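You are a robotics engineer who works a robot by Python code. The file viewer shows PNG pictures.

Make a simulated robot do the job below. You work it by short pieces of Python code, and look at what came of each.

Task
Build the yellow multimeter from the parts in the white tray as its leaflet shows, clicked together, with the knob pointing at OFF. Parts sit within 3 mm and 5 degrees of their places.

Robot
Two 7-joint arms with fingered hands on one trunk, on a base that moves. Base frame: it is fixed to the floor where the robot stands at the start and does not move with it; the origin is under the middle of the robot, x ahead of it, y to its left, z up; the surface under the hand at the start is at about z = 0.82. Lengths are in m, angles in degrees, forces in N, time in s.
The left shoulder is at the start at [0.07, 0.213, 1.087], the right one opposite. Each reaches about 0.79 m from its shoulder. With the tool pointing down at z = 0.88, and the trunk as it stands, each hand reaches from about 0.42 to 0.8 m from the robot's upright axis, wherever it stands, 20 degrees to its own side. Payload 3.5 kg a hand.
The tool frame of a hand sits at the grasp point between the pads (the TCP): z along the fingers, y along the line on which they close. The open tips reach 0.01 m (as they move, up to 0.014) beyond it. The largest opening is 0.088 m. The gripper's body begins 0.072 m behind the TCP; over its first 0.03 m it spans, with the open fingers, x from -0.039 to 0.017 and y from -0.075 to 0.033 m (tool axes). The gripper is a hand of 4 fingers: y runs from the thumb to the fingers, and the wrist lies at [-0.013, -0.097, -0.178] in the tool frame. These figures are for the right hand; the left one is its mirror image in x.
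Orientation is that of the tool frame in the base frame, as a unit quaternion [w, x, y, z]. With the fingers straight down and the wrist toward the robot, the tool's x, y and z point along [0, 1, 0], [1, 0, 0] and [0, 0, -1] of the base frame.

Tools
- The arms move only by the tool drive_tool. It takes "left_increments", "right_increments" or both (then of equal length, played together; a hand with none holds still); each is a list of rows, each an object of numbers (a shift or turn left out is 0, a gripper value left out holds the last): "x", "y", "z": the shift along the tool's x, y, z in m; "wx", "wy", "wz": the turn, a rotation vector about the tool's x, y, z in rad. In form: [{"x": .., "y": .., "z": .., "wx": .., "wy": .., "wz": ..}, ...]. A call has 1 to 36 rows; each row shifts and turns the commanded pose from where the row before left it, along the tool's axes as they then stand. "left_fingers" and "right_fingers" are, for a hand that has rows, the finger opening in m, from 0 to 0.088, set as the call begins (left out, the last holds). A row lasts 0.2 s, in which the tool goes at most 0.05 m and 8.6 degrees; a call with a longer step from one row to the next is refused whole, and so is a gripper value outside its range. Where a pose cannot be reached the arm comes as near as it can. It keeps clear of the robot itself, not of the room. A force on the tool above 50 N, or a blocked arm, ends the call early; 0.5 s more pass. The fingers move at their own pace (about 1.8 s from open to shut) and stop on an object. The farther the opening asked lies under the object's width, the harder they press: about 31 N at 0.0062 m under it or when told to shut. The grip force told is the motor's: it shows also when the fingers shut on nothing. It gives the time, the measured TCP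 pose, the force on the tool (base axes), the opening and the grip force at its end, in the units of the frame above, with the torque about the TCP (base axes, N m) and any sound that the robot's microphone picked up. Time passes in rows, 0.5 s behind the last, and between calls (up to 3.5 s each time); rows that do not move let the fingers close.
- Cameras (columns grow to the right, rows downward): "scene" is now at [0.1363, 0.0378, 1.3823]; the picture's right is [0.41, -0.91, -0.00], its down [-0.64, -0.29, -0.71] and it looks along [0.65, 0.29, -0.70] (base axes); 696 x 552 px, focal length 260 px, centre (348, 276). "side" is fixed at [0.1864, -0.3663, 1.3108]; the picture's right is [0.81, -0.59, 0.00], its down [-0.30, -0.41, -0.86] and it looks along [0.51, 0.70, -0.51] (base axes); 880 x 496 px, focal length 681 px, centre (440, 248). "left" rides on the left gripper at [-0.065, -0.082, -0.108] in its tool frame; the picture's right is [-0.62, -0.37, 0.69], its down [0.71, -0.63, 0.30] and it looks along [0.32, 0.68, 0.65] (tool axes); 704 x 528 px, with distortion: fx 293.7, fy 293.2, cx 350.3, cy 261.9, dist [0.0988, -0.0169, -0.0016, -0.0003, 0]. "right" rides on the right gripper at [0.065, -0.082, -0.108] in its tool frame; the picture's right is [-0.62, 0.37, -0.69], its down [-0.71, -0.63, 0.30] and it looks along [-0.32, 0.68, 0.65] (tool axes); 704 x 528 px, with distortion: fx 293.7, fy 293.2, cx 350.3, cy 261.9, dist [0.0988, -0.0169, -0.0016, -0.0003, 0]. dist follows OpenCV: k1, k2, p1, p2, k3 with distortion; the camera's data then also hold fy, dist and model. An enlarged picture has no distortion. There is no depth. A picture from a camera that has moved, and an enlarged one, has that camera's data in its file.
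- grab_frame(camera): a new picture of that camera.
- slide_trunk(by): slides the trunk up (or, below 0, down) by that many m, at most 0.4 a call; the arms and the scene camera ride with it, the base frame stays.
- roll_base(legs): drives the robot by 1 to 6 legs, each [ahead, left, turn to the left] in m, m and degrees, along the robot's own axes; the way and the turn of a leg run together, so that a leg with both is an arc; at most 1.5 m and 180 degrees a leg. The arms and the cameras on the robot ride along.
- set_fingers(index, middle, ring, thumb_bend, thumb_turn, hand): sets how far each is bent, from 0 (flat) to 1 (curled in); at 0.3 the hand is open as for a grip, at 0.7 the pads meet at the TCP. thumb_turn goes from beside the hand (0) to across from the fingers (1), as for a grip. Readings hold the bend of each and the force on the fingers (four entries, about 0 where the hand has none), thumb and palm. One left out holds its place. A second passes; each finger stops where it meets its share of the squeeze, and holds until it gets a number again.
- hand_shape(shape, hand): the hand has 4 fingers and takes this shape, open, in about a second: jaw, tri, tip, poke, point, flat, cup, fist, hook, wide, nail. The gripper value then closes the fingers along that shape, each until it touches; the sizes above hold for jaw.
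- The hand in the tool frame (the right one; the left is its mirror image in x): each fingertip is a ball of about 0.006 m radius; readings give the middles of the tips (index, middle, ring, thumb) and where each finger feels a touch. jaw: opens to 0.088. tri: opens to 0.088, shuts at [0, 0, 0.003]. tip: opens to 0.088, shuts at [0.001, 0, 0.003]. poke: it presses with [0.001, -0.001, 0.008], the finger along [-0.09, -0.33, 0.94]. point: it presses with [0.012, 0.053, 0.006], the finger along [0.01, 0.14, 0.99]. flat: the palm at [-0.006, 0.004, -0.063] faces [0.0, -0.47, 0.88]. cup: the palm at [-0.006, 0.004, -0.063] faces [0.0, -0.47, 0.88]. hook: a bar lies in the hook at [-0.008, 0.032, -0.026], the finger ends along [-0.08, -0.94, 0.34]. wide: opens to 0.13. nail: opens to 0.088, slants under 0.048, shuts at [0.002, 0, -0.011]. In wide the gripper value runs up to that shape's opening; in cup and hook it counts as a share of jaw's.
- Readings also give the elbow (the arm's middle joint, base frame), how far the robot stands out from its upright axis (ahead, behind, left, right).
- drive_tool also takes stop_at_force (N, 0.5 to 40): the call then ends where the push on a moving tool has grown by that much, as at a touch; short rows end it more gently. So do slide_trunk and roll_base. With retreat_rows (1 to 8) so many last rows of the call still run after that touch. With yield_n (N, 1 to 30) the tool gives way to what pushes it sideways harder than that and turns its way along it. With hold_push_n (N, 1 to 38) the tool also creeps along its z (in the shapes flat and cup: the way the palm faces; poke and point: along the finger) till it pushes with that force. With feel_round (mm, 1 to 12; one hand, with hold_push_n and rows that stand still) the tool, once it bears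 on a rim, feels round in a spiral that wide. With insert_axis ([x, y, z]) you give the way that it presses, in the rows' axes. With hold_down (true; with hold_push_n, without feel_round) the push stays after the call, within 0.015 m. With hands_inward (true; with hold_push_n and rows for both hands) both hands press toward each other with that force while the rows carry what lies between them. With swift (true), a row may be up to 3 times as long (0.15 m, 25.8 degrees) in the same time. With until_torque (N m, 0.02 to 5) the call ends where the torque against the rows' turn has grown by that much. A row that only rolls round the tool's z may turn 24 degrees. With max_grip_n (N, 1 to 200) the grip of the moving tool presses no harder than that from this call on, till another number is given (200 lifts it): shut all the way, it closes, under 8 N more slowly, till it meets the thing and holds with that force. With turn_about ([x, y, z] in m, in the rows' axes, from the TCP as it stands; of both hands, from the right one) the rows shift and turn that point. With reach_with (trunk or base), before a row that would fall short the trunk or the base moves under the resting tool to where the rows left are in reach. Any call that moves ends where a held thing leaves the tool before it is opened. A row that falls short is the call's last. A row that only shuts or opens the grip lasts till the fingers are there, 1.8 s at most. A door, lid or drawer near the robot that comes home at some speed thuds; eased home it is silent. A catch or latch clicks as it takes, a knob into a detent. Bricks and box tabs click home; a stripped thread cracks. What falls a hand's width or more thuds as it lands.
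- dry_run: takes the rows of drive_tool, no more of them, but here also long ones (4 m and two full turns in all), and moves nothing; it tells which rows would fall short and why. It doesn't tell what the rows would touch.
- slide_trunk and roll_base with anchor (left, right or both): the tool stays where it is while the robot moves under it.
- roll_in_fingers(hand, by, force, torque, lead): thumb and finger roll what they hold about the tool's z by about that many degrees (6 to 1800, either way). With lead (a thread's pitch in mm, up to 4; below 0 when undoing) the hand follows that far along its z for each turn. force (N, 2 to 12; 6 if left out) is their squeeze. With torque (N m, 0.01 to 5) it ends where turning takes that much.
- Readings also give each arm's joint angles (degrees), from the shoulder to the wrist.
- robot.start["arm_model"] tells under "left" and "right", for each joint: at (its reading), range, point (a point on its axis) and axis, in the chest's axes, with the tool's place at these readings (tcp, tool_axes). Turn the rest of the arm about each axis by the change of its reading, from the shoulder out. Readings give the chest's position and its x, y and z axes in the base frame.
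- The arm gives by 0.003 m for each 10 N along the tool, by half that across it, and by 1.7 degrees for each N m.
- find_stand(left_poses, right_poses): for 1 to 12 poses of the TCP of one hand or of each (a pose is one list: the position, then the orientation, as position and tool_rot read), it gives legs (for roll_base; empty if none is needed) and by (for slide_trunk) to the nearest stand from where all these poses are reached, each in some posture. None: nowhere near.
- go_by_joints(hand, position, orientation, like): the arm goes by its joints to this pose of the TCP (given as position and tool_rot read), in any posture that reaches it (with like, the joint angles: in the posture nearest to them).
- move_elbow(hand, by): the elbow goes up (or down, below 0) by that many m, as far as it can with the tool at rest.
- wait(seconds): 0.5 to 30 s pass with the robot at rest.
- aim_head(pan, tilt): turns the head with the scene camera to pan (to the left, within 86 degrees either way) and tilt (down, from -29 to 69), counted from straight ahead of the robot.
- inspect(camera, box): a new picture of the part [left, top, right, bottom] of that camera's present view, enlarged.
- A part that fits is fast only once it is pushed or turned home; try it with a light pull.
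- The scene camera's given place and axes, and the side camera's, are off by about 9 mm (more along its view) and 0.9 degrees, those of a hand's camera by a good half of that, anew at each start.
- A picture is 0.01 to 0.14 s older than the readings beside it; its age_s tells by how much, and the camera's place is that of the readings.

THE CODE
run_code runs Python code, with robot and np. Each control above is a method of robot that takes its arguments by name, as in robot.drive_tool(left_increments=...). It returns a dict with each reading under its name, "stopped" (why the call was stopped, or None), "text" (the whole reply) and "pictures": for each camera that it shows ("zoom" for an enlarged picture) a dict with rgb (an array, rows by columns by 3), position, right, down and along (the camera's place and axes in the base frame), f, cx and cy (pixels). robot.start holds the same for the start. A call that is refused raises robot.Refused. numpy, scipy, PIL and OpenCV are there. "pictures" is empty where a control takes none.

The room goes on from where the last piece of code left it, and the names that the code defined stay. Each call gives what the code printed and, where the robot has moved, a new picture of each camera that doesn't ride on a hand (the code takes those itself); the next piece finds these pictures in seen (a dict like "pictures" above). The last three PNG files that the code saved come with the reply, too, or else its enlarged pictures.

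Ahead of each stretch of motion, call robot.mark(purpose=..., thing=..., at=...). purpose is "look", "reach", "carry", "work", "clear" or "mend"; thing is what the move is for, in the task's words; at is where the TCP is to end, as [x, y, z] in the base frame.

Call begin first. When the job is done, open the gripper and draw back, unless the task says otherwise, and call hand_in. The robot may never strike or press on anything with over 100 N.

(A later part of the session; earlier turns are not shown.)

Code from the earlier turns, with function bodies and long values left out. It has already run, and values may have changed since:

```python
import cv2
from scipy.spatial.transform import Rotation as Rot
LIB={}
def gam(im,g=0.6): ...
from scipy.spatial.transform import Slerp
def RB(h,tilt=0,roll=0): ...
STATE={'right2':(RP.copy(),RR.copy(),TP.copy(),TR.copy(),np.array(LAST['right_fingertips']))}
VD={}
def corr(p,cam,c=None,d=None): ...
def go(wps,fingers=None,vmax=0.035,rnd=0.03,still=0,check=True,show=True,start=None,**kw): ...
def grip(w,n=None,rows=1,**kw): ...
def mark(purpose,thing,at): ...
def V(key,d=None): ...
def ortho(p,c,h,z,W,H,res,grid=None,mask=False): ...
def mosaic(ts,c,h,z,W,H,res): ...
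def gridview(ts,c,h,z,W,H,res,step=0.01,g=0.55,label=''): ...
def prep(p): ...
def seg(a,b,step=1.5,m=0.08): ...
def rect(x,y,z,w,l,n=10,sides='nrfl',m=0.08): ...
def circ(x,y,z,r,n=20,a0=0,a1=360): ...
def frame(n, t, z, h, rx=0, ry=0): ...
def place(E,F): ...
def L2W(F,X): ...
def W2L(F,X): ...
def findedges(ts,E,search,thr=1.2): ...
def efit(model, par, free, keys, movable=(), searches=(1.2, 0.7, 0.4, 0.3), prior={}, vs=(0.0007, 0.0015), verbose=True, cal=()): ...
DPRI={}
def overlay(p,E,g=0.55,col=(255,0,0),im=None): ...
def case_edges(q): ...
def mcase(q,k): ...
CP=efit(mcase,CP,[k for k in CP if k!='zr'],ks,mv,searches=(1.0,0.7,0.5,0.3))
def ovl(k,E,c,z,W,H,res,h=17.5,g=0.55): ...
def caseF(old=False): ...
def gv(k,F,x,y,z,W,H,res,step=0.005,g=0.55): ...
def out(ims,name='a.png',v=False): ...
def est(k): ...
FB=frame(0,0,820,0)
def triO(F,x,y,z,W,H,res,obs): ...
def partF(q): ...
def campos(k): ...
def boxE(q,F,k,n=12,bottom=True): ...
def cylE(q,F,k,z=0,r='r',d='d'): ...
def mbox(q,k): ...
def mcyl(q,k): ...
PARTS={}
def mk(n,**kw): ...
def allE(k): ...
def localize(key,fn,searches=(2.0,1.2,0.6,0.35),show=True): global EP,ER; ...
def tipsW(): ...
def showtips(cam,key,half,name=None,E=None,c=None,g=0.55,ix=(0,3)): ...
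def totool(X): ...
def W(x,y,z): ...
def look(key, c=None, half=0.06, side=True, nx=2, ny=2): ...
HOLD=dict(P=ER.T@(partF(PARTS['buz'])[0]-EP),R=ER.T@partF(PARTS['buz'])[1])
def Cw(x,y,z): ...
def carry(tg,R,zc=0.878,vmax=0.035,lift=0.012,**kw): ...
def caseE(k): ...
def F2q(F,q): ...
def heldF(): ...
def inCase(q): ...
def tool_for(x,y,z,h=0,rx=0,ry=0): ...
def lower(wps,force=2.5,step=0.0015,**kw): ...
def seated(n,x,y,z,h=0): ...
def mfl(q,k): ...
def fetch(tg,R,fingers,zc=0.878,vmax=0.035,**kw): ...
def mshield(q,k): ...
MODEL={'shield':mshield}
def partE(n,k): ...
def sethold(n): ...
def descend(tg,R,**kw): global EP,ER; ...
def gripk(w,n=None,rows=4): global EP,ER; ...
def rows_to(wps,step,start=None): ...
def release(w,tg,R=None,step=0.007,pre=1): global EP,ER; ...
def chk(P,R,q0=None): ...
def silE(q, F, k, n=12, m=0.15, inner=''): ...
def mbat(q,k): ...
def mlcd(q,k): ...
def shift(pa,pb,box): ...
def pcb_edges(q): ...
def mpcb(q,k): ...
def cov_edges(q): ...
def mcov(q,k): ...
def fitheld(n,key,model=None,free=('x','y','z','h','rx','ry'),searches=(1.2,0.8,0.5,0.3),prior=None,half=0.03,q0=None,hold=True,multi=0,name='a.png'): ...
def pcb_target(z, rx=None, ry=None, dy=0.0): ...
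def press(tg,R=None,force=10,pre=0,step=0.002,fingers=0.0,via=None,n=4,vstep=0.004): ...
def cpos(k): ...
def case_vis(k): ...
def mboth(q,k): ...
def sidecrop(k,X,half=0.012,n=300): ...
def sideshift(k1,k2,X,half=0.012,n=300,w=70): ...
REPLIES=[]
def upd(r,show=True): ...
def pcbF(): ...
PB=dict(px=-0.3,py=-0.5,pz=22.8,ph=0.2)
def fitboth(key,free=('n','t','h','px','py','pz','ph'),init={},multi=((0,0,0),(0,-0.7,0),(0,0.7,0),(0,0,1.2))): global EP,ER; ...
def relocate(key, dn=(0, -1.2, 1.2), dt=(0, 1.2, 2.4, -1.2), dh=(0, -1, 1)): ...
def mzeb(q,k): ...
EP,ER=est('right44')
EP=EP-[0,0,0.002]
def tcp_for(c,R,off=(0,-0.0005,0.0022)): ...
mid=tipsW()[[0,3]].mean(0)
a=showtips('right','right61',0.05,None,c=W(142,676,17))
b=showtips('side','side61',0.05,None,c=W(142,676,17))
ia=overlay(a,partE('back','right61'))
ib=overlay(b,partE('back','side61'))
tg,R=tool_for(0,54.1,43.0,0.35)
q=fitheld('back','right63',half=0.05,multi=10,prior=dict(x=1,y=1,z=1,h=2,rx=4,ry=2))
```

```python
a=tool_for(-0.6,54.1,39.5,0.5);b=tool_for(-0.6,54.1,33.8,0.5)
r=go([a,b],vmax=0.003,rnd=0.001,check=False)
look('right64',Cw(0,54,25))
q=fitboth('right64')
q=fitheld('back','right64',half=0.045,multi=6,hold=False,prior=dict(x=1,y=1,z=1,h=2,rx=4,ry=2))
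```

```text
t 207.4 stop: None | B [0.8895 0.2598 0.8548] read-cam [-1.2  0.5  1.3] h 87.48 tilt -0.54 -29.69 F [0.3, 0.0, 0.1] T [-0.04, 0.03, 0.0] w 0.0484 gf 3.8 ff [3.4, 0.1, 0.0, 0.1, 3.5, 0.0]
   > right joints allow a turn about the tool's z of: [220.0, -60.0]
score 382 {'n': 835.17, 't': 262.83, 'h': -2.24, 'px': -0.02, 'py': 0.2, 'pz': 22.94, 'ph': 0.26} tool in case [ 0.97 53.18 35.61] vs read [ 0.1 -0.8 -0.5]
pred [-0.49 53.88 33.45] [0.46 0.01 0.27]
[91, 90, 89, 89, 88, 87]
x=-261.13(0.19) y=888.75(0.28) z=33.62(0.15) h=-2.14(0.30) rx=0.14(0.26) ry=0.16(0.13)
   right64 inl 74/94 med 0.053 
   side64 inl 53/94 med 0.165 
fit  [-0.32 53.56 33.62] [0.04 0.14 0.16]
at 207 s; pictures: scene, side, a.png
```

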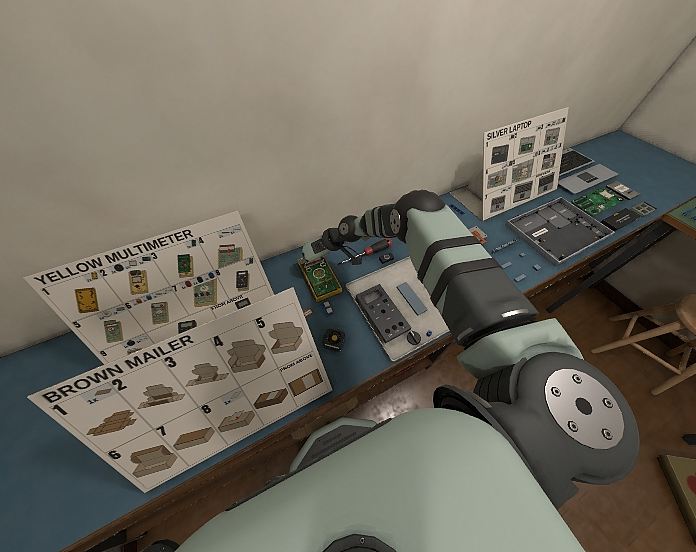

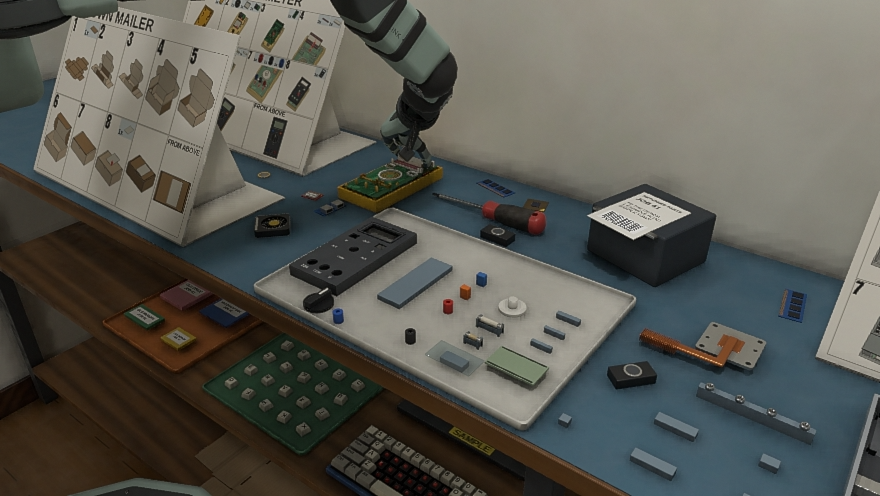

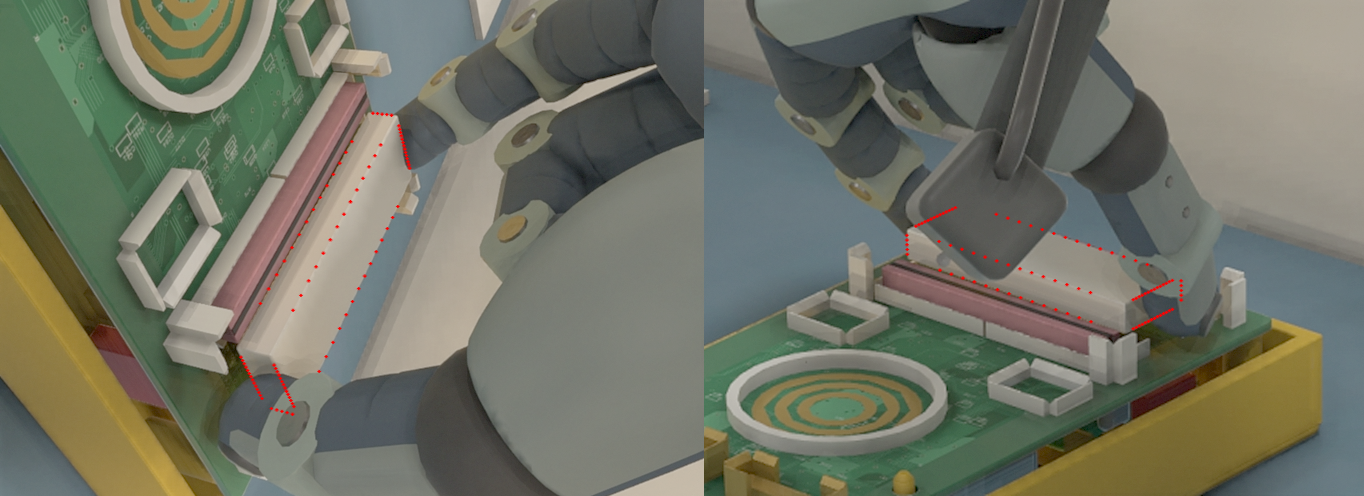

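```python
b=tool_for(-0.2,54.2,28.6,0.5)
r=lower([b],force=2.0,step=0.0015)
look('right65',Cw(0,54,25))
q=fitboth('right65')
q=fitheld('back','right65',half=0.045,multi=6,hold=False,prior=dict(x=1,y=1,z=1,h=2,rx=4,ry=2))
```

```text
t 208.8 stop: stopped in row 5 (right hand): the force on the tool changed by as much as was asked; the commanded pose now lies on the row's line, as far along as the tool got | B [0.8892 0.2594 0.8533] read-cam [-1.   1.5 -0.6] h 87.45 tilt -0.51 -29.61 F [-0.8, 0.3, 0.0] T [-0.01, -0.02, -0.02] w 0.0484 gf 4.2 ff [3.4, 0.1, 0.0, 0.0, 3.6, 0.0]
   > right joints allow a turn about the tool's z of: [220.0, -60.0]
   > stopped in row 5 (right hand): the force on the tool changed by as much as was asked; the commanded pose now lies on the row's line, as far along as the tool got
score 365 {'n': 835.19, 't': 262.88, 'h': -2.26, 'px': 1.74, 'py': -1.53, 'pz': 24.07, 'ph': 0.25} tool in case [ 0.63 53.21 32.77] vs read [-0.1 -1.   0.1]
pred [-0.83 53.9  30.61] [ 0.42 -0.09  0.4 ]
[87, 80, 80, 79, 73, 62]
x=-261.04(0.19) y=886.83(0.27) z=31.48(0.15) h=-1.68(0.32) rx=3.10(0.30) ry=0.21(0.13)
   right65 inl 73/94 med 0.077 
   side65 inl 53/94 med 0.163 
fit  [-0.16 51.64 31.48] [0.49 3.1  0.21]
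at 209 s; pictures: scene, side, a.png
```

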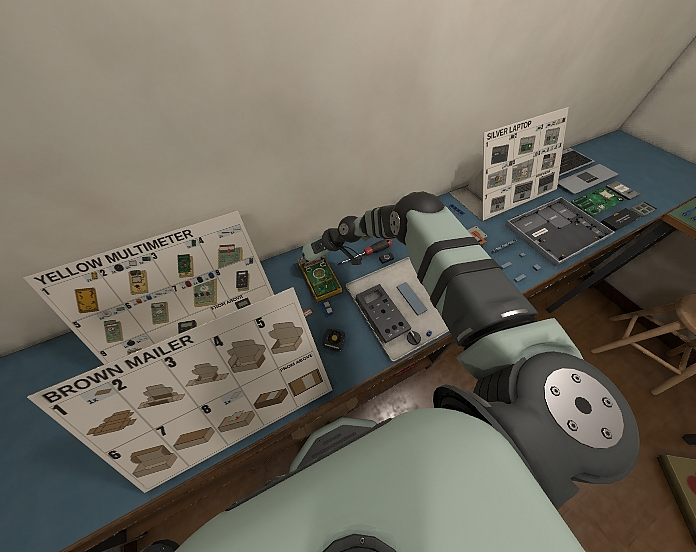

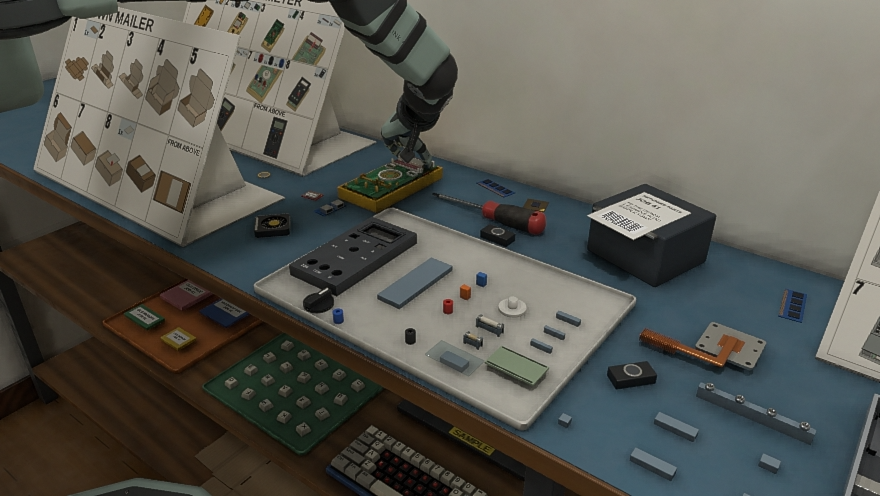

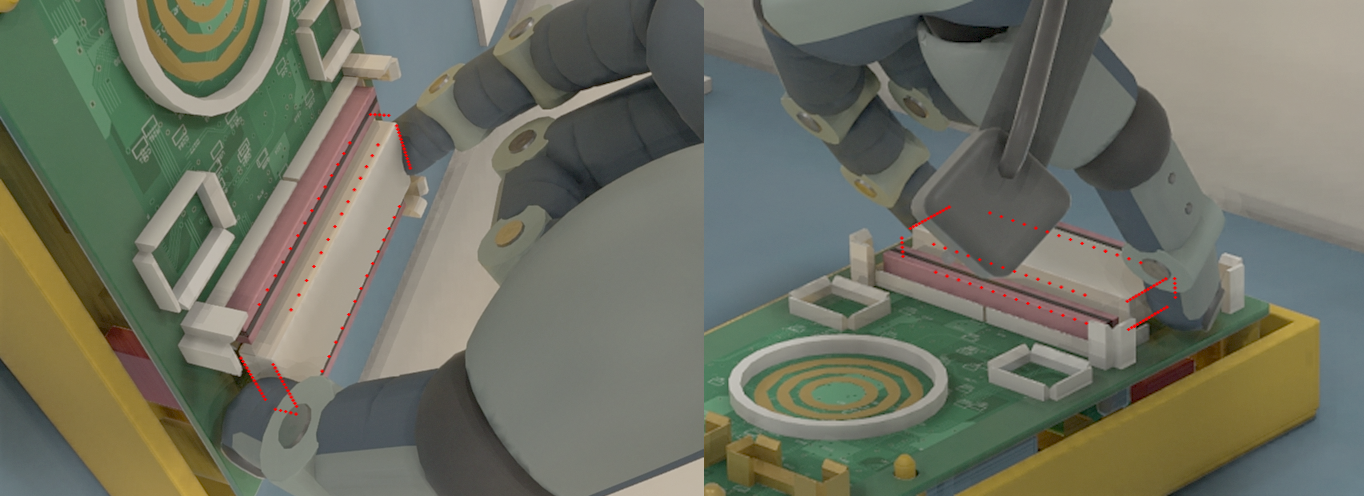

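```python
PB.update(px=0.02,py=0.08,pz=22.96,ph=0.33)
def loccase(key,show=True):
    global EP,ER
    q=dict(n=CP['n'],t=CP['t'],h=CP['h'],**PB);best=None
    E=mboth(q,key)
    for d in ([0,0,0],[1,0,0],[-1,0,0],[0,1,0],[0,-1,0],[0,0,1],[0,0,-1]):
        VD[key]=DPRI[key].copy();VD[key][:3]+=np.array(d)*0.0012
        efit(lambda q,k:E,{},[],[key],[key],searches=(1.5,1.0,0.6,0.35),verbose=False)
        o=findedges(V(key),E,0.3);p=V(key)[0];ok=~np.isnan(o[:,0]);Xc=(E[ok,:3]-p['position'])@np.stack([p['right'],p['down'],p['along']],1)
        e=((Xc[:,:2]-o[ok,:2]*Xc[:,2:])*o[ok,2:]).sum(1)*1000;s=np.exp(-(e/0.15)**2).sum()
        if best is None or s>best[0]: best=(s,VD[key].copy())
    VD[key]=best[1];EP,ER=est(key)
    if show: print('score %.0f'%best[0],'tool in case',W2L(caseF(),EP).round(2),'vs read',((EP-STATE[key][0])*1000).round(1))
loccase('right64');print(*inCase(F2q(heldF(),PARTS['back'])))
loccase('right65');q=F2q(heldF(),PARTS['back']);print(*inCase(q));print([W2L(caseF(),t).round(1) for t in tipsW()])
def showq(q,key,half=0.04,m=None,name='a.png',c=None):
    m=m or MODEL.get(q.get('id')) or (mcyl if 'r' in q else mbox);sk=key.replace('right','side');c=partF(q)[0] if c is None else c
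    a=showtips('right',key,half,None,c=c);b=showtips('side',sk,half,None,c=c)
    out([overlay(a,m(q,key))[16:512],overlay(b,m(q,sk))[:,110:770]],name)
showq(q,'right65',0.035)
```

```text
score 161 tool in case [ 0.92 53.14 35.63] vs read [ 0.  -0.8 -0.5]
[-0.54 53.83 33.47] [0.51 0.03 0.27]
score 155 tool in case [ 0.97 54.08 33.27] vs read [ 0.8 -1.1  0.6]
[-0.48 54.78 31.11] [0.41 0.07 0.17]
[array([-28.9,  56.8,  29.8]), array([ 5. , 36.9, 76.7]), array([ 5.8, 47.7, 89.3]), array([31. , 55.5, 30.8])]
at 209 s; pictures: a.png
```

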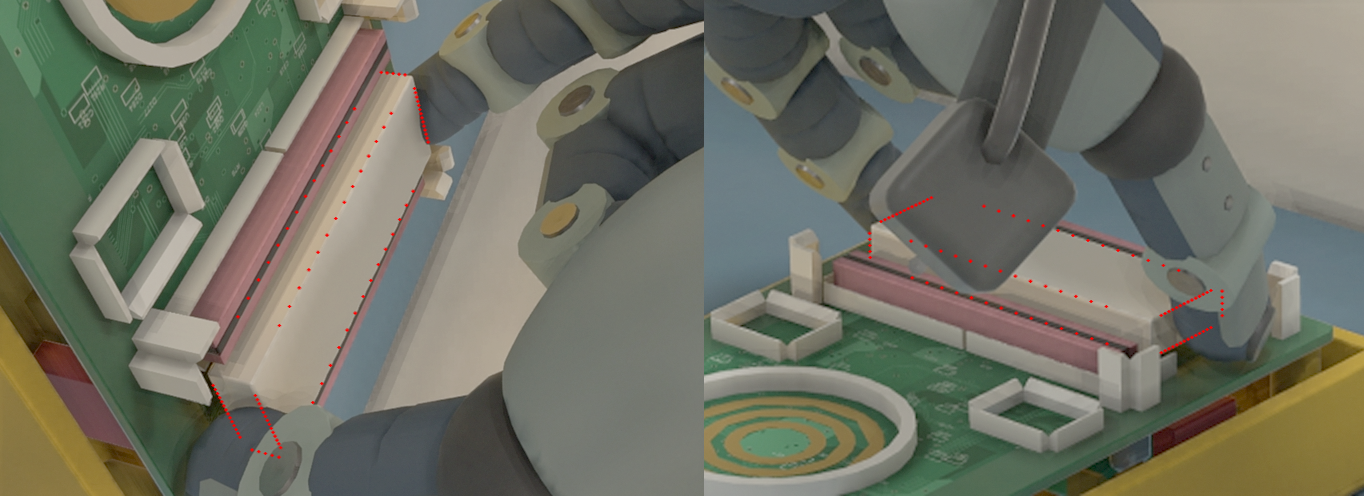

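```python
mark("clear","backlight",EP+[0,0,0.018])
release(0.060,EP+[0,0,0.018],pre=3,step=0.007)
look('right66',Cw(0,54,25))
loccase('right66')
def mtop(q,key):
    E=mbox(q,key);F=partF(q);z=(E[:,:3]-F[0])@F[1][:,2];return E[z>-0.0022]
q=fitheld('back','right66',model=mtop,half=0.04,multi=8,hold=False,q0=seated('back',0,54.1,29.0,0.3),prior=dict(x=0.7,y=0.7,z=1,h=1,rx=4,ry=2))
```

```text
t 211.6 stop: None | B [0.8901 0.2587 0.8713] read-cam [-1.5  0.5  0.3] h 87.44 tilt -0.01 -29.51 F [0.3, 0.6, 0.4] T [0.0, 0.01, -0.01] w 0.0623 gf 0.1 ff [0.0, 0.1, 0.0, 0.0, 0.0, 0.1]
   > right joints allow a turn about the tool's z of: [220.0, -160.0]
score 191 tool in case [ 1.21 54.35 51.8 ] vs read [0.7 0.2 0.2]
pred [ 0.  54.1 29. ] [0.3 0.  0. ]
[80, 80, 80, 80, 80, 80, 80, 80]
x=-261.43(0.14) y=890.03(0.21) z=28.60(0.14) h=-1.49(0.29) rx=0.75(0.28) ry=0.06(0.11)
   right66 inl 48/48 med 0.027 
   side66 inl 48/48 med 0.071 
fit  [-0.67 54.82 28.6 ] [0.69 0.75 0.06]
at 212 s; pictures: scene, side, a.png
```

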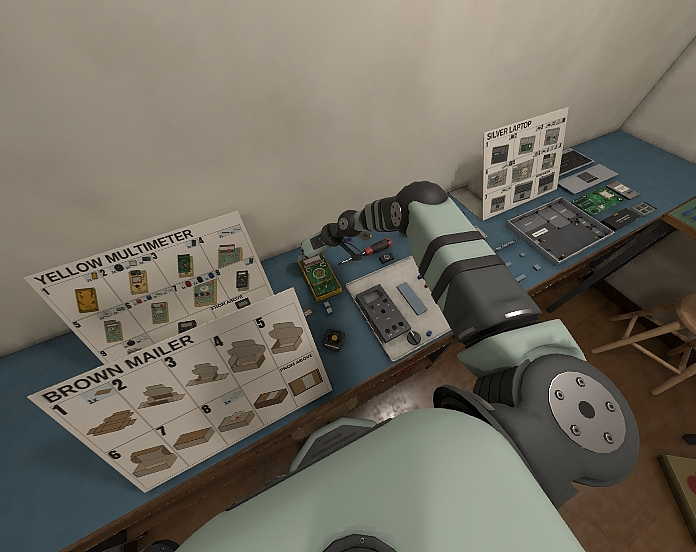

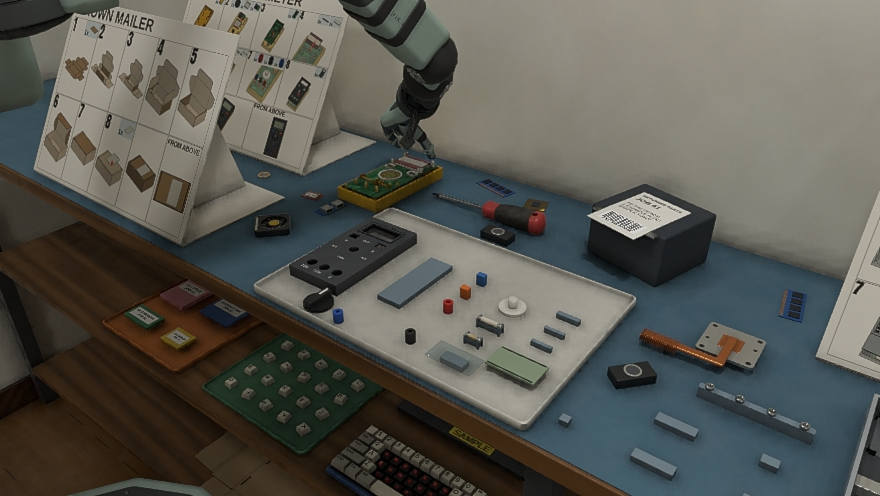

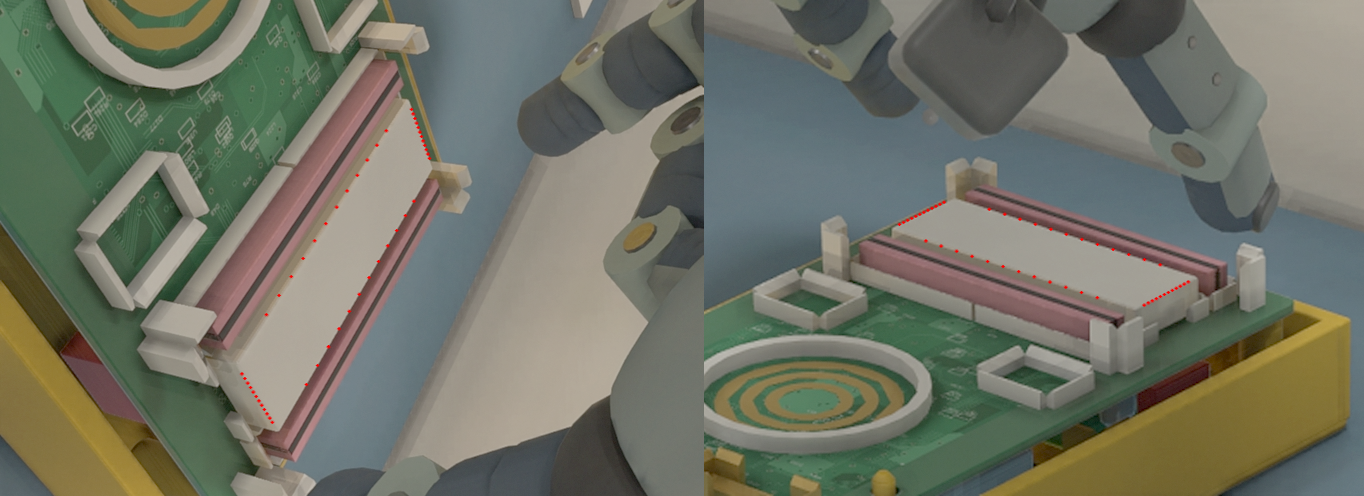

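```python
print(PARTS['rotor'])
def fetch2(tg,R,fingers,zc=0.885,up=0.010,vmax=0.035,**kw):
    p0=EP.copy();Rm=Slerp([0,1],Rot.from_matrix([ER,R]));d=(tg-p0)[:2];L=np.linalg.norm(d);f=min(0.3,0.02/L)
    wps=[(p0+[0,0,up],ER),(np.r_[p0[:2]+d*f,max(zc,p0[2]+up)],Rm(f*0.8).as_matrix()),(np.r_[p0[:2]+d*(1-f),zc],R),(np.r_[tg[:2],max(tg[2]+0.002,min(zc-0.008,tg[2]+0.015))],R),(tg,R)]
    return go(wps,fingers=fingers,vmax=vmax,rnd=0.015,**kw)
mark("reach","rotor",W(77.25,657.5,19.4))
fetch2(W(77.25,657.5,36),RB(-0.4),0.022,up=0.005)
look('right67',W(77,657,12))
localize('right67',lambda k: np.vstack([partE(n,k) for n in ['rotor','bblue','borange','jred','lcd']]))
print([W2L(FB,t).round(1) for t in tipsW()])
showq(PARTS['rotor'],'right67',0.03,c=W(77,657,12))
```

```text
{'id': 'rotor', 'x': 77.24818065874977, 'y': 657.0962807095713, 'z': 8.588840619843849, 'r': 16.92979602523216, 'd': 3.556202495838708}
t 216.1 stop: None | B [ 0.6588 -0.0785  0.8526] read-cam [-1.1  0.2  1. ] h -0.26 tilt 0.05 0.44 F [0.0, -0.4, 0.4] T [0.02, 0.01, 0.0] w 0.0226 gf 0.0 ff [0.0, 0.1, 0.1, 0.1, 0.1, 0.1]
   > right joints allow a turn about the tool's z of: [150.0, -200.0]

   right67 inl 194/338 med 0.078 (array([-0.6,  1.2,  0.2]), array([-0.02, -0.05,  0.1 ]))
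tool [ 77.1  658.79  32.92] h -0.17 tilt 0.01 0.40 vs read [ 0.7  1.1 -0.7]
[array([ 77. , 675.2,  29.9]), array([ 84.8, 655.5,  72.6]), array([ 98.4, 652.4,  78.8]), array([ 77.1, 642.2,  31.1])]
at 216 s; pictures: scene, side, a.png
```

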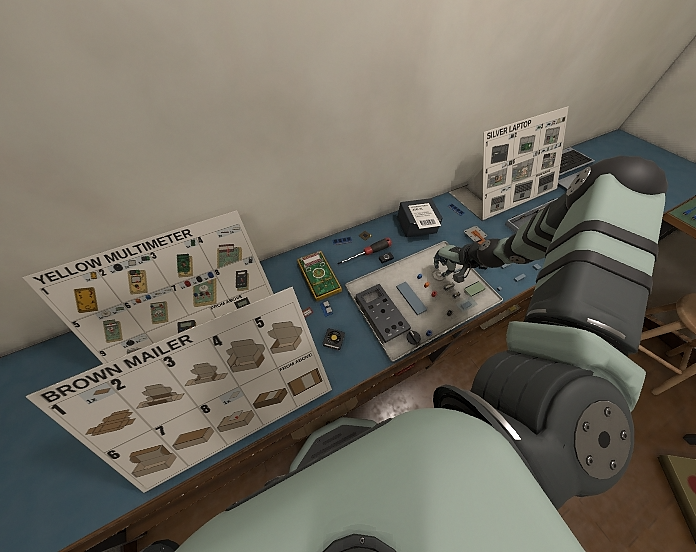

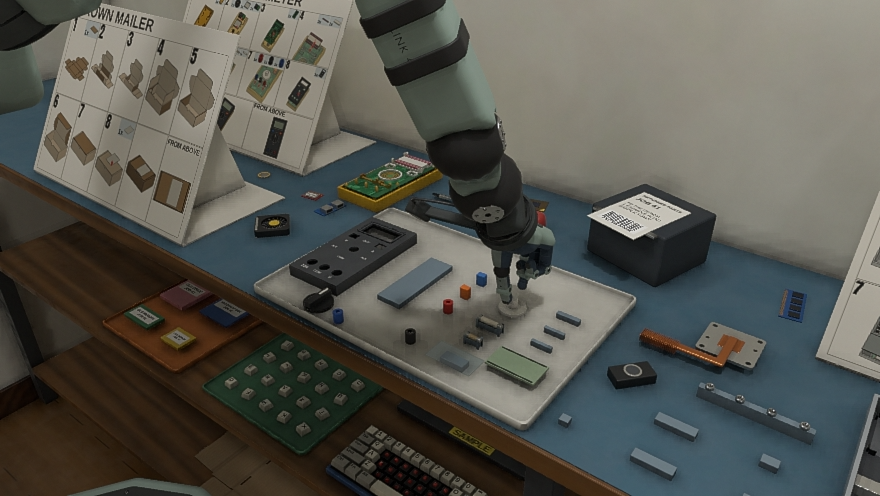

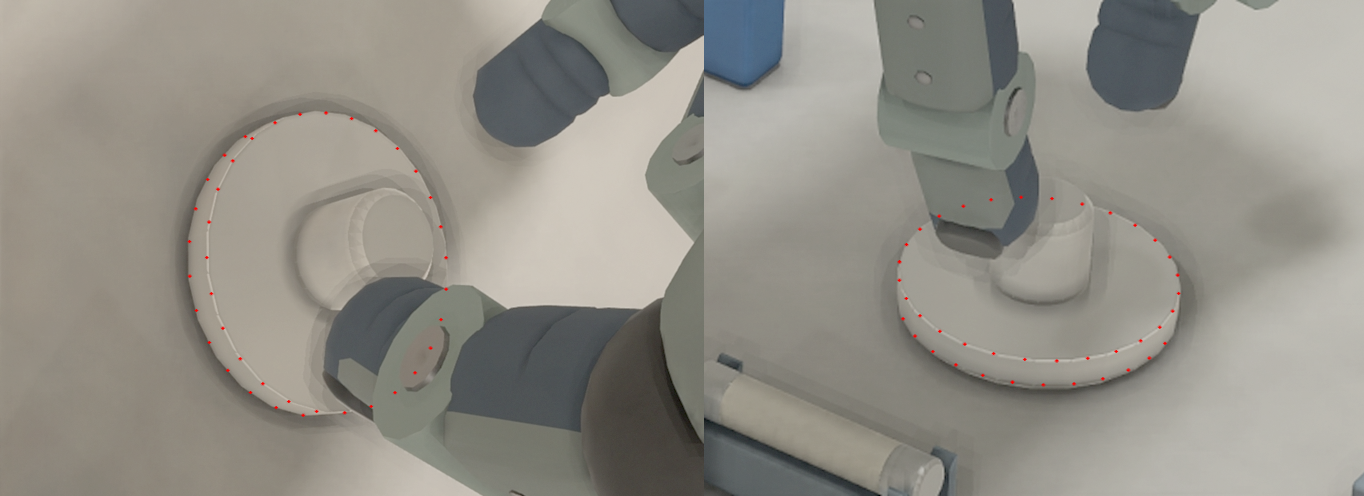

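```python
def mshaft(q,k):
    F=partF(q);return place(np.vstack([circ(0,0,q['H'],q['rt'],16),circ(0,0,q['H']-q['ch'],q['rs'],24)]),F)
q=dict(PARTS['rotor']);q.update(H=11.4,rt=4.8,ch=2.0,rs=6.0)
q=efit(mshaft,q,['H','rt','ch','rs'],['right67','side59'],searches=(1.0,0.6,0.4))
a=showtips('right','right67',0.02,None,c=W(77,657,15));b=corr(LIB['side59'][0],'side59')
ib=overlay(b,mshaft(q,'side59'))
out([overlay(a,mshaft(q,'right67'))[16:512],cv2.resize(ib[140:305,0:180],None,fx=3,fy=3)[:496] if False else cv2.resize(ib[140:305,0:180],(540,496))],'a.png')
```

```text
H=11.54(0.08) rt=5.02(0.05) ch=1.21(0.10) rs=6.01(0.04)
   right67 inl 36/40 med 0.037 
   side59 inl 35/40 med 0.095
at 216 s; pictures: a.png
```

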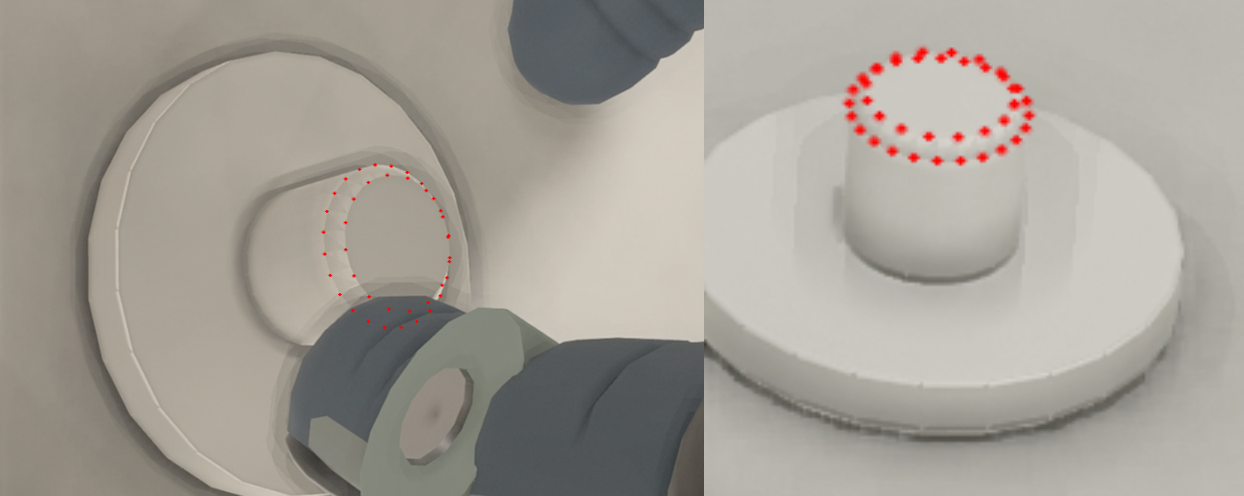

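```python
descend(W(77.3,657.6,20.2),RB(-0.4))
look('right68',W(77,657,12))
localize('right68',lambda k: np.vstack([partE(n,k) for n in ['rotor','bblue','borange','jred','lcd']]))
print([W2L(FB,t).round(1) for t in tipsW()])
showq(PARTS['rotor'],'right68',0.03,c=W(77,657,12))
```

```text
t 217.3 stop: None | B [ 0.6576 -0.0796  0.8394] read-cam [-1.3  1.9  0.5] h -0.64 tilt -0.02 0.03 F [0.0, -0.1, -0.6] T [-0.02, 0.02, -0.01] w 0.0226 gf 0.0 ff [0.1, 0.0, 0.0, 0.0, 0.1, 0.0]
   > right joints allow a turn about the tool's z of: [150.0, -200.0]

   right68 inl 189/338 med 0.070 (array([-0.3,  2.1,  0.5]), array([ 0.04, -0.07,  0.1 ]))
tool [ 77.34 658.14  20.02] h -0.54 tilt -0.10 0.05 vs read [1.1 0.4 0.1]
[array([ 77.4, 674.5,  17.1]), array([ 84.7, 654.7,  59.7]), array([ 98.3, 651.6,  66. ]), array([ 77.3, 641.5,  18.2])]
at 217 s; pictures: scene, side, a.png
```

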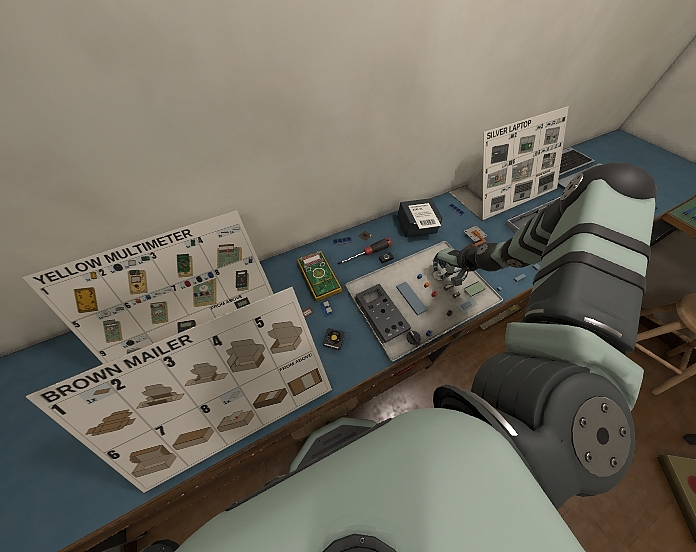

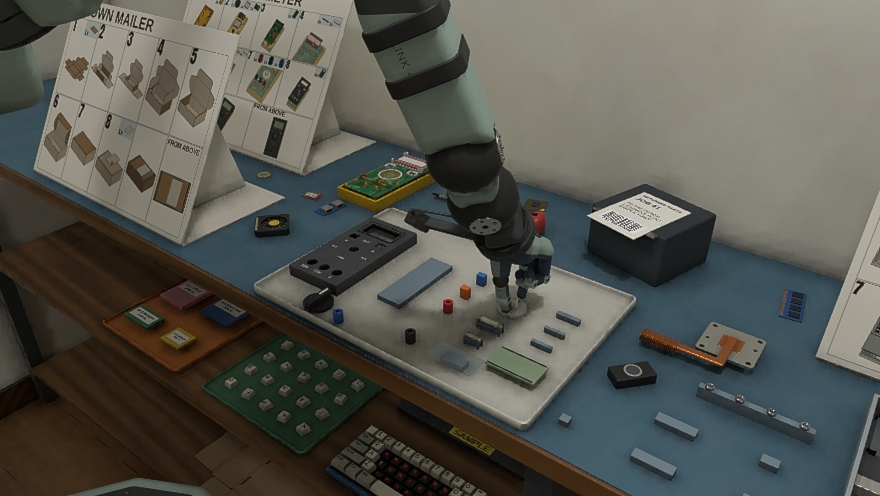

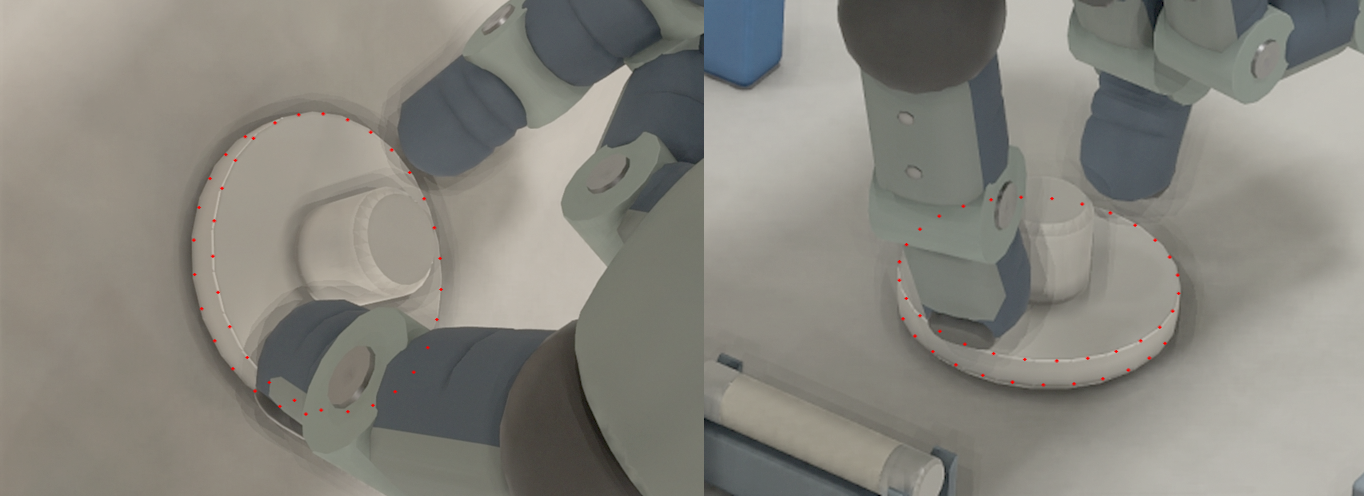

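```python
gripk(0.005,5,rows=5)
look('right69',W(77,657,12))
localize('right69',lambda k: np.vstack([partE(n,k) for n in ['bblue','borange','jred','lcd']]))
sethold('rotor')
q=fitheld('rotor','right69',half=0.03,multi=8,prior=dict(x=1,y=1,z=1,rx=4,ry=4));print(q,HOLD);print([W2L(FB,t).round(1) for t in tipsW()])
```

```text
t 219.2 stop: None | B [ 0.6577 -0.0794  0.8395] read-cam [-1.3  1.8  0.5] h -0.63 tilt -0.00 0.02 F [-0.2, 0.3, 0.3] T [-0.04, 0.01, 0.0] w 0.0113 gf 5.2 ff [4.1, 0.0, 0.0, 0.0, 4.1, 0.1]
   > right joints allow a turn about the tool's z of: [150.0, -200.0]
tips [[0.0012, 0.0105, 0.0038], [-0.0071, -0.0035, -0.0477], [-0.0212, -0.0049, -0.053], [0.0001, -0.0103, 0.0016]] {'right_touch': [[0.0012, 0.0061, 0.0034], None, None, [-0.0007, -0.0069, 0.0023]]}

   right69 inl 156/298 med 0.067 (array([-0.3,  2. ,  0.5]), array([ 0.04, -0.07,  0.1 ]))
tool [ 77.28 658.22  20.07] h -0.54 tilt -0.08 0.04 vs read [1.2 0.4 0.1]
hold [ 0.01 -1.14 11.48]
pred [ 346.62 -165.06    8.59] [2.18 0.   0.  ]
[46, 44, 36, 34, 32, 29, 28, 28]
x=77.02(0.06) y=658.72(0.08) z=9.20(0.10) rx=-1.01(0.29) ry=-0.49(0.38)
   right69 inl 33/40 med 0.048 
   side69 inl 26/40 med 0.123 
fit  [ 346.33 -163.45    9.2 ] [ 2.18 -1.01 -0.49]
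{'id': 'rotor', 'x': 77.02067464798016, 'y': 658.7194544307927, 'z': 9.199717803357785, 'r': 16.92979602523216, 'd': 3.556202495838708, 'h': np.float64(-3.3348939376433674e-16), 'rx': -1.0081585522459806, 'ry': -0.49417446975600815} {'P': array([0.0003, 0.0005, 0.0109]), 'R': array([[-0.9999,  0.0093,  0.0095],
       [ 0.0095,  0.9998,  0.019 ],
       [-0.0093,  0.0191, -0.9998]])}
[array([ 76.2, 668.7,  16.3]), array([ 84.4, 654.6,  67.8]), array([ 98.5, 653. ,  73.1]), array([ 77.1, 647.9,  18.5])]
at 219 s; pictures: scene, side, a.png
```

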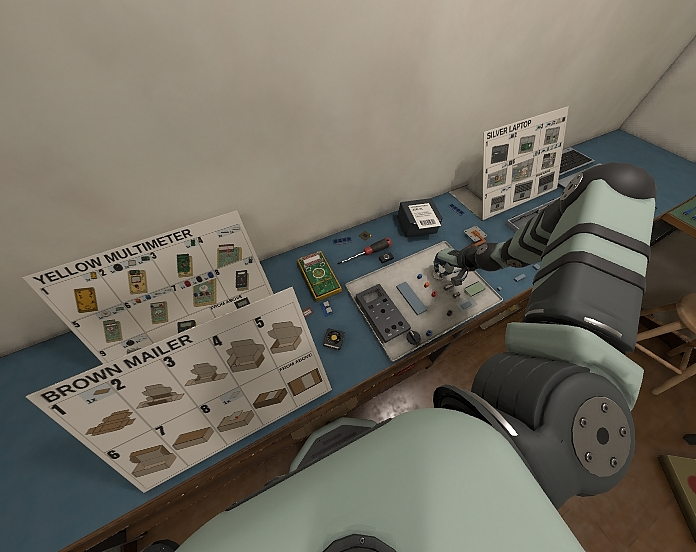

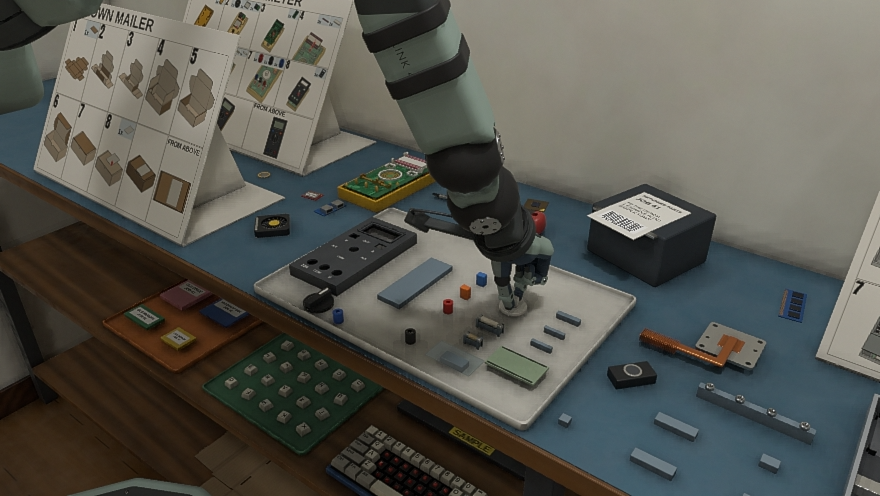

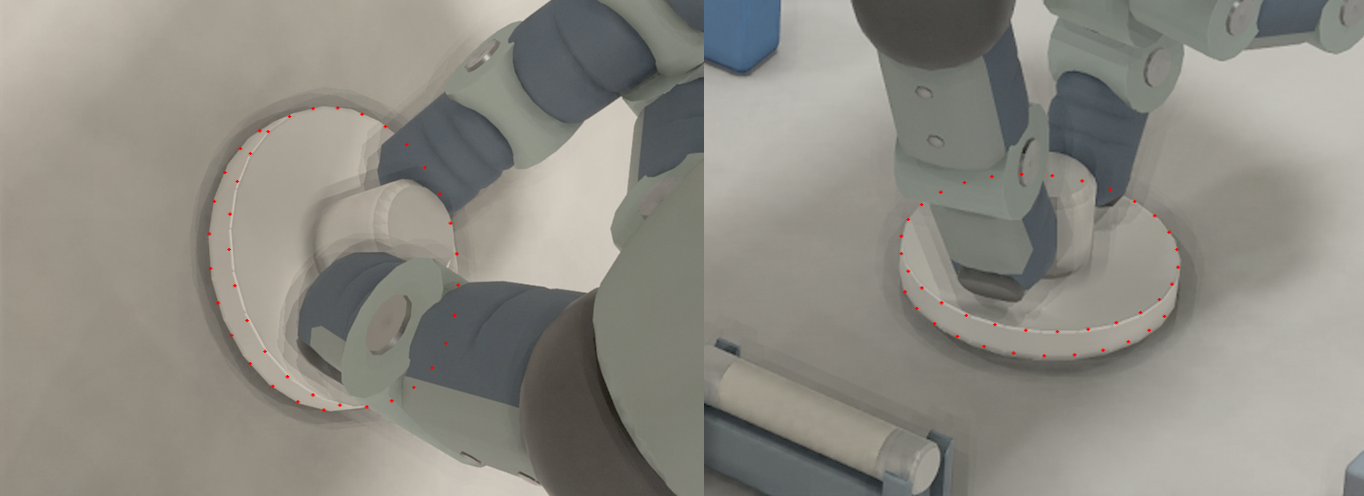

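```python
tg,R=tool_for(0,-2.9,37.0,0.4)
mark("carry","rotor",tool_for(0,-2.9,27.9,0.4)[0])
carry(tg,R,zc=0.888)
look('right70',Cw(0,-3,28))
loccase('right70')
q=fitheld('rotor','right70',half=0.035,multi=8,prior=dict(x=1,y=1,z=1,rx=4,ry=4))
```

```text
t 221.0 stop: stopped in row 7 (right hand): the held thing left the tool; the commanded pose is now the measured one | B [0.7045 0.0155 0.8875] read-cam [0.9 1.1 0. ] h -1.02 tilt 0.08 0.00 F [0.1, -0.5, 0.1] T [0.0, 0.01, -0.03] w 0.0077 gf 4.6 ff [0.0, 0.0, 0.0, 0.0, 0.1, 0.1]
   > right joints allow a turn about the tool's z of: [270.0, -190.0]
   > stopped in row 7 (right hand): the held thing left the tool; the commanded pose is now the measured one
score 0 tool in case [ 251.67 -120.55   67.5 ] vs read [-0.3 -0.4 -0. ]
pred [ 251.4  -120.09   56.62] [ 1.68 -1.17 -0.53]
[17, 14, 13, 13, 12, 12, 10, 8]
x=-14.35(0.28) y=708.15(0.31) z=52.23(0.52) rx=7.51(0.93) ry=-10.61(1.07)
   right70 inl 21/40 med 0.085 
   side70 inl 0/40  
fit  [ 253.14 -117.53   52.23] [  2.39   7.47 -10.67]
at 221 s; pictures: scene, side, a.png
```

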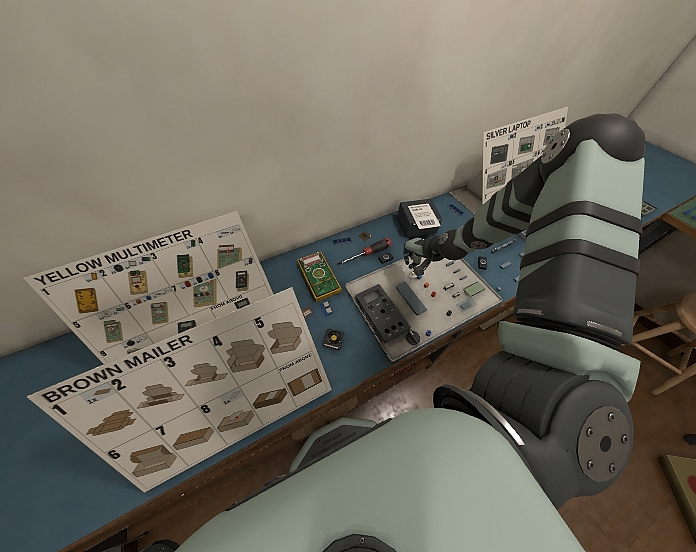

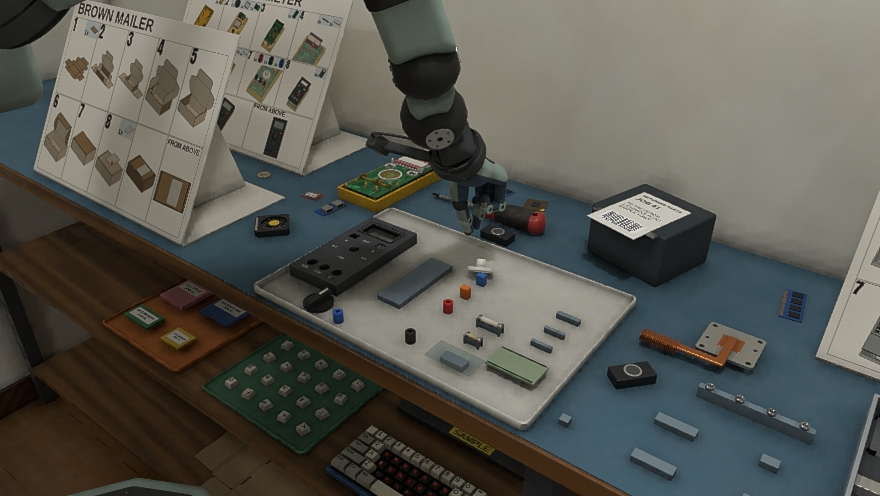

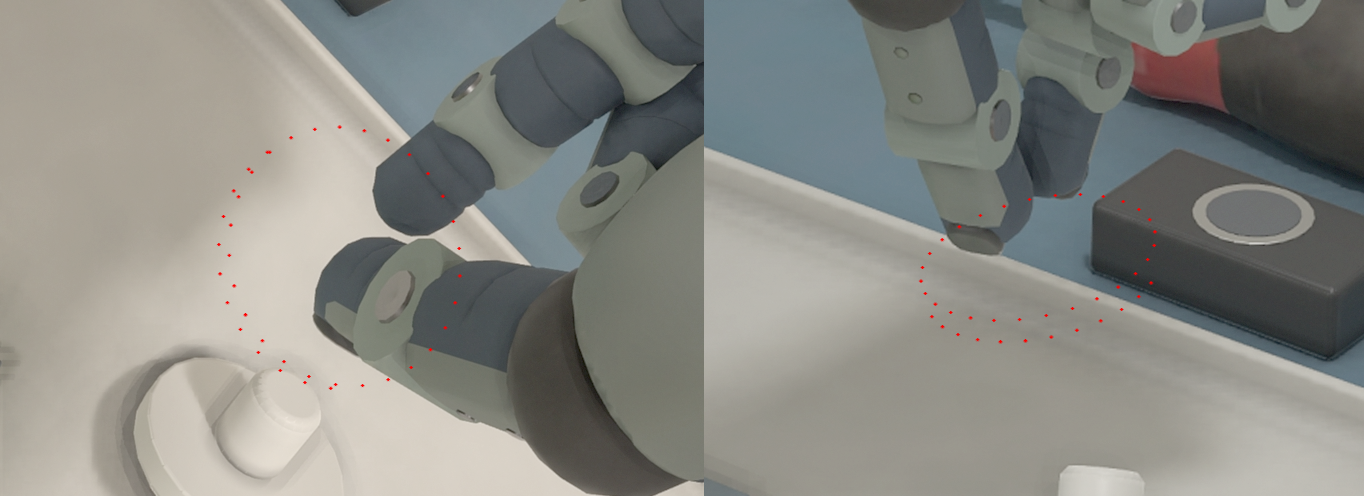

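```python
print(REPLIES[-1]['text'][:1500])
look('right71',W(10,695,10))
a=showtips('side','side71',0.04,None,c=W(10,695,10));b=showtips('right','right71',0.04,None,c=W(10,695,10))
out([gam(b['rgb'],0.7)[16:512],gam(a['rgb'],0.7)[:,110:770]],'a.png')
```

```text
clock: 221.0
left_position: [0.3506, 0.9367, 1.1932]
left_tool_rot: [0.0, 0.613, 0.79, 0.0]
left_contact_force: [0.0, -0.4, -0.4]
left_wrist_torque: [0.01, -0.01, -0.01]
left_grip_width: 0.0876
left_gripper_force: 0.0
left_shape: jaw
left_bend: [0.3, 0.3, 0.3, 0.3, 0.97]
left_finger forces: [0.0, 0.0, 0.0, 0.0, 0.1, 0.1]
left_fingertips: [[-0.0052, 0.0493, 0.0024], [0.0097, 0.0504, 0.003], [0.0223, 0.0497, -0.0003], [-0.0002, -0.05, 0.0013]]
left_joint angles: [169.0, -12.5, -68.4, 133.7, -53.5, -22.1, -30.6]
left_elbow: [0.1986, 0.7007, 1.5155]
right_position: [0.6681, 0.2277, 0.8875]
right_tool_rot: [-0.001, 0.598, 0.801, 0.0]
right_contact_force: [0.1, -0.5, 0.1]
right_wrist_torque: [0.0, 0.01, -0.03]
right_grip_width: 0.0077
right_gripper_force: 4.6
right_shape: tip
right_bend: [0.7, 0.94, 0.96, 0.67, 1.0]
right_finger forces: [0.0, 0.0, 0.0, 0.0, 0.1, 0.1]
right_fingertips: [[0.0007, 0.0059, 0.0019], [-0.0079, -0.0035, -0.0414], [-0.0209, -0.0059, -0.0485], [0.0006, -0.0076, 0.0014]]
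right_joint angles: [127.2, 40.2, -14.2, 106.4, -15.6, 15.0, -46.3]
right_elbow: [0.4676, 0.1645, 1.3378]
right joints allow a turn about the tool's z of: [270.0, -190.0]
trunk travel left (down, up): [-0.79, 0.05]
robot x, y, heading: [0.1146, 0.4959, 14.1]
stands out: [0.508, 0.265, 0.428, 0.488]
chest position: [0.113, 0.4951, 1.2268]
chest axes: [[0.9689, 0.2473, -0.0014], [-0.2473, 0.9689, 0.002], [0.0018, -0.0015, 1.0]]
head pan, tilt: [-25.1, 54.9]
stopped in row 7 (right hand): the h
at 221 s; pictures: a.png
```

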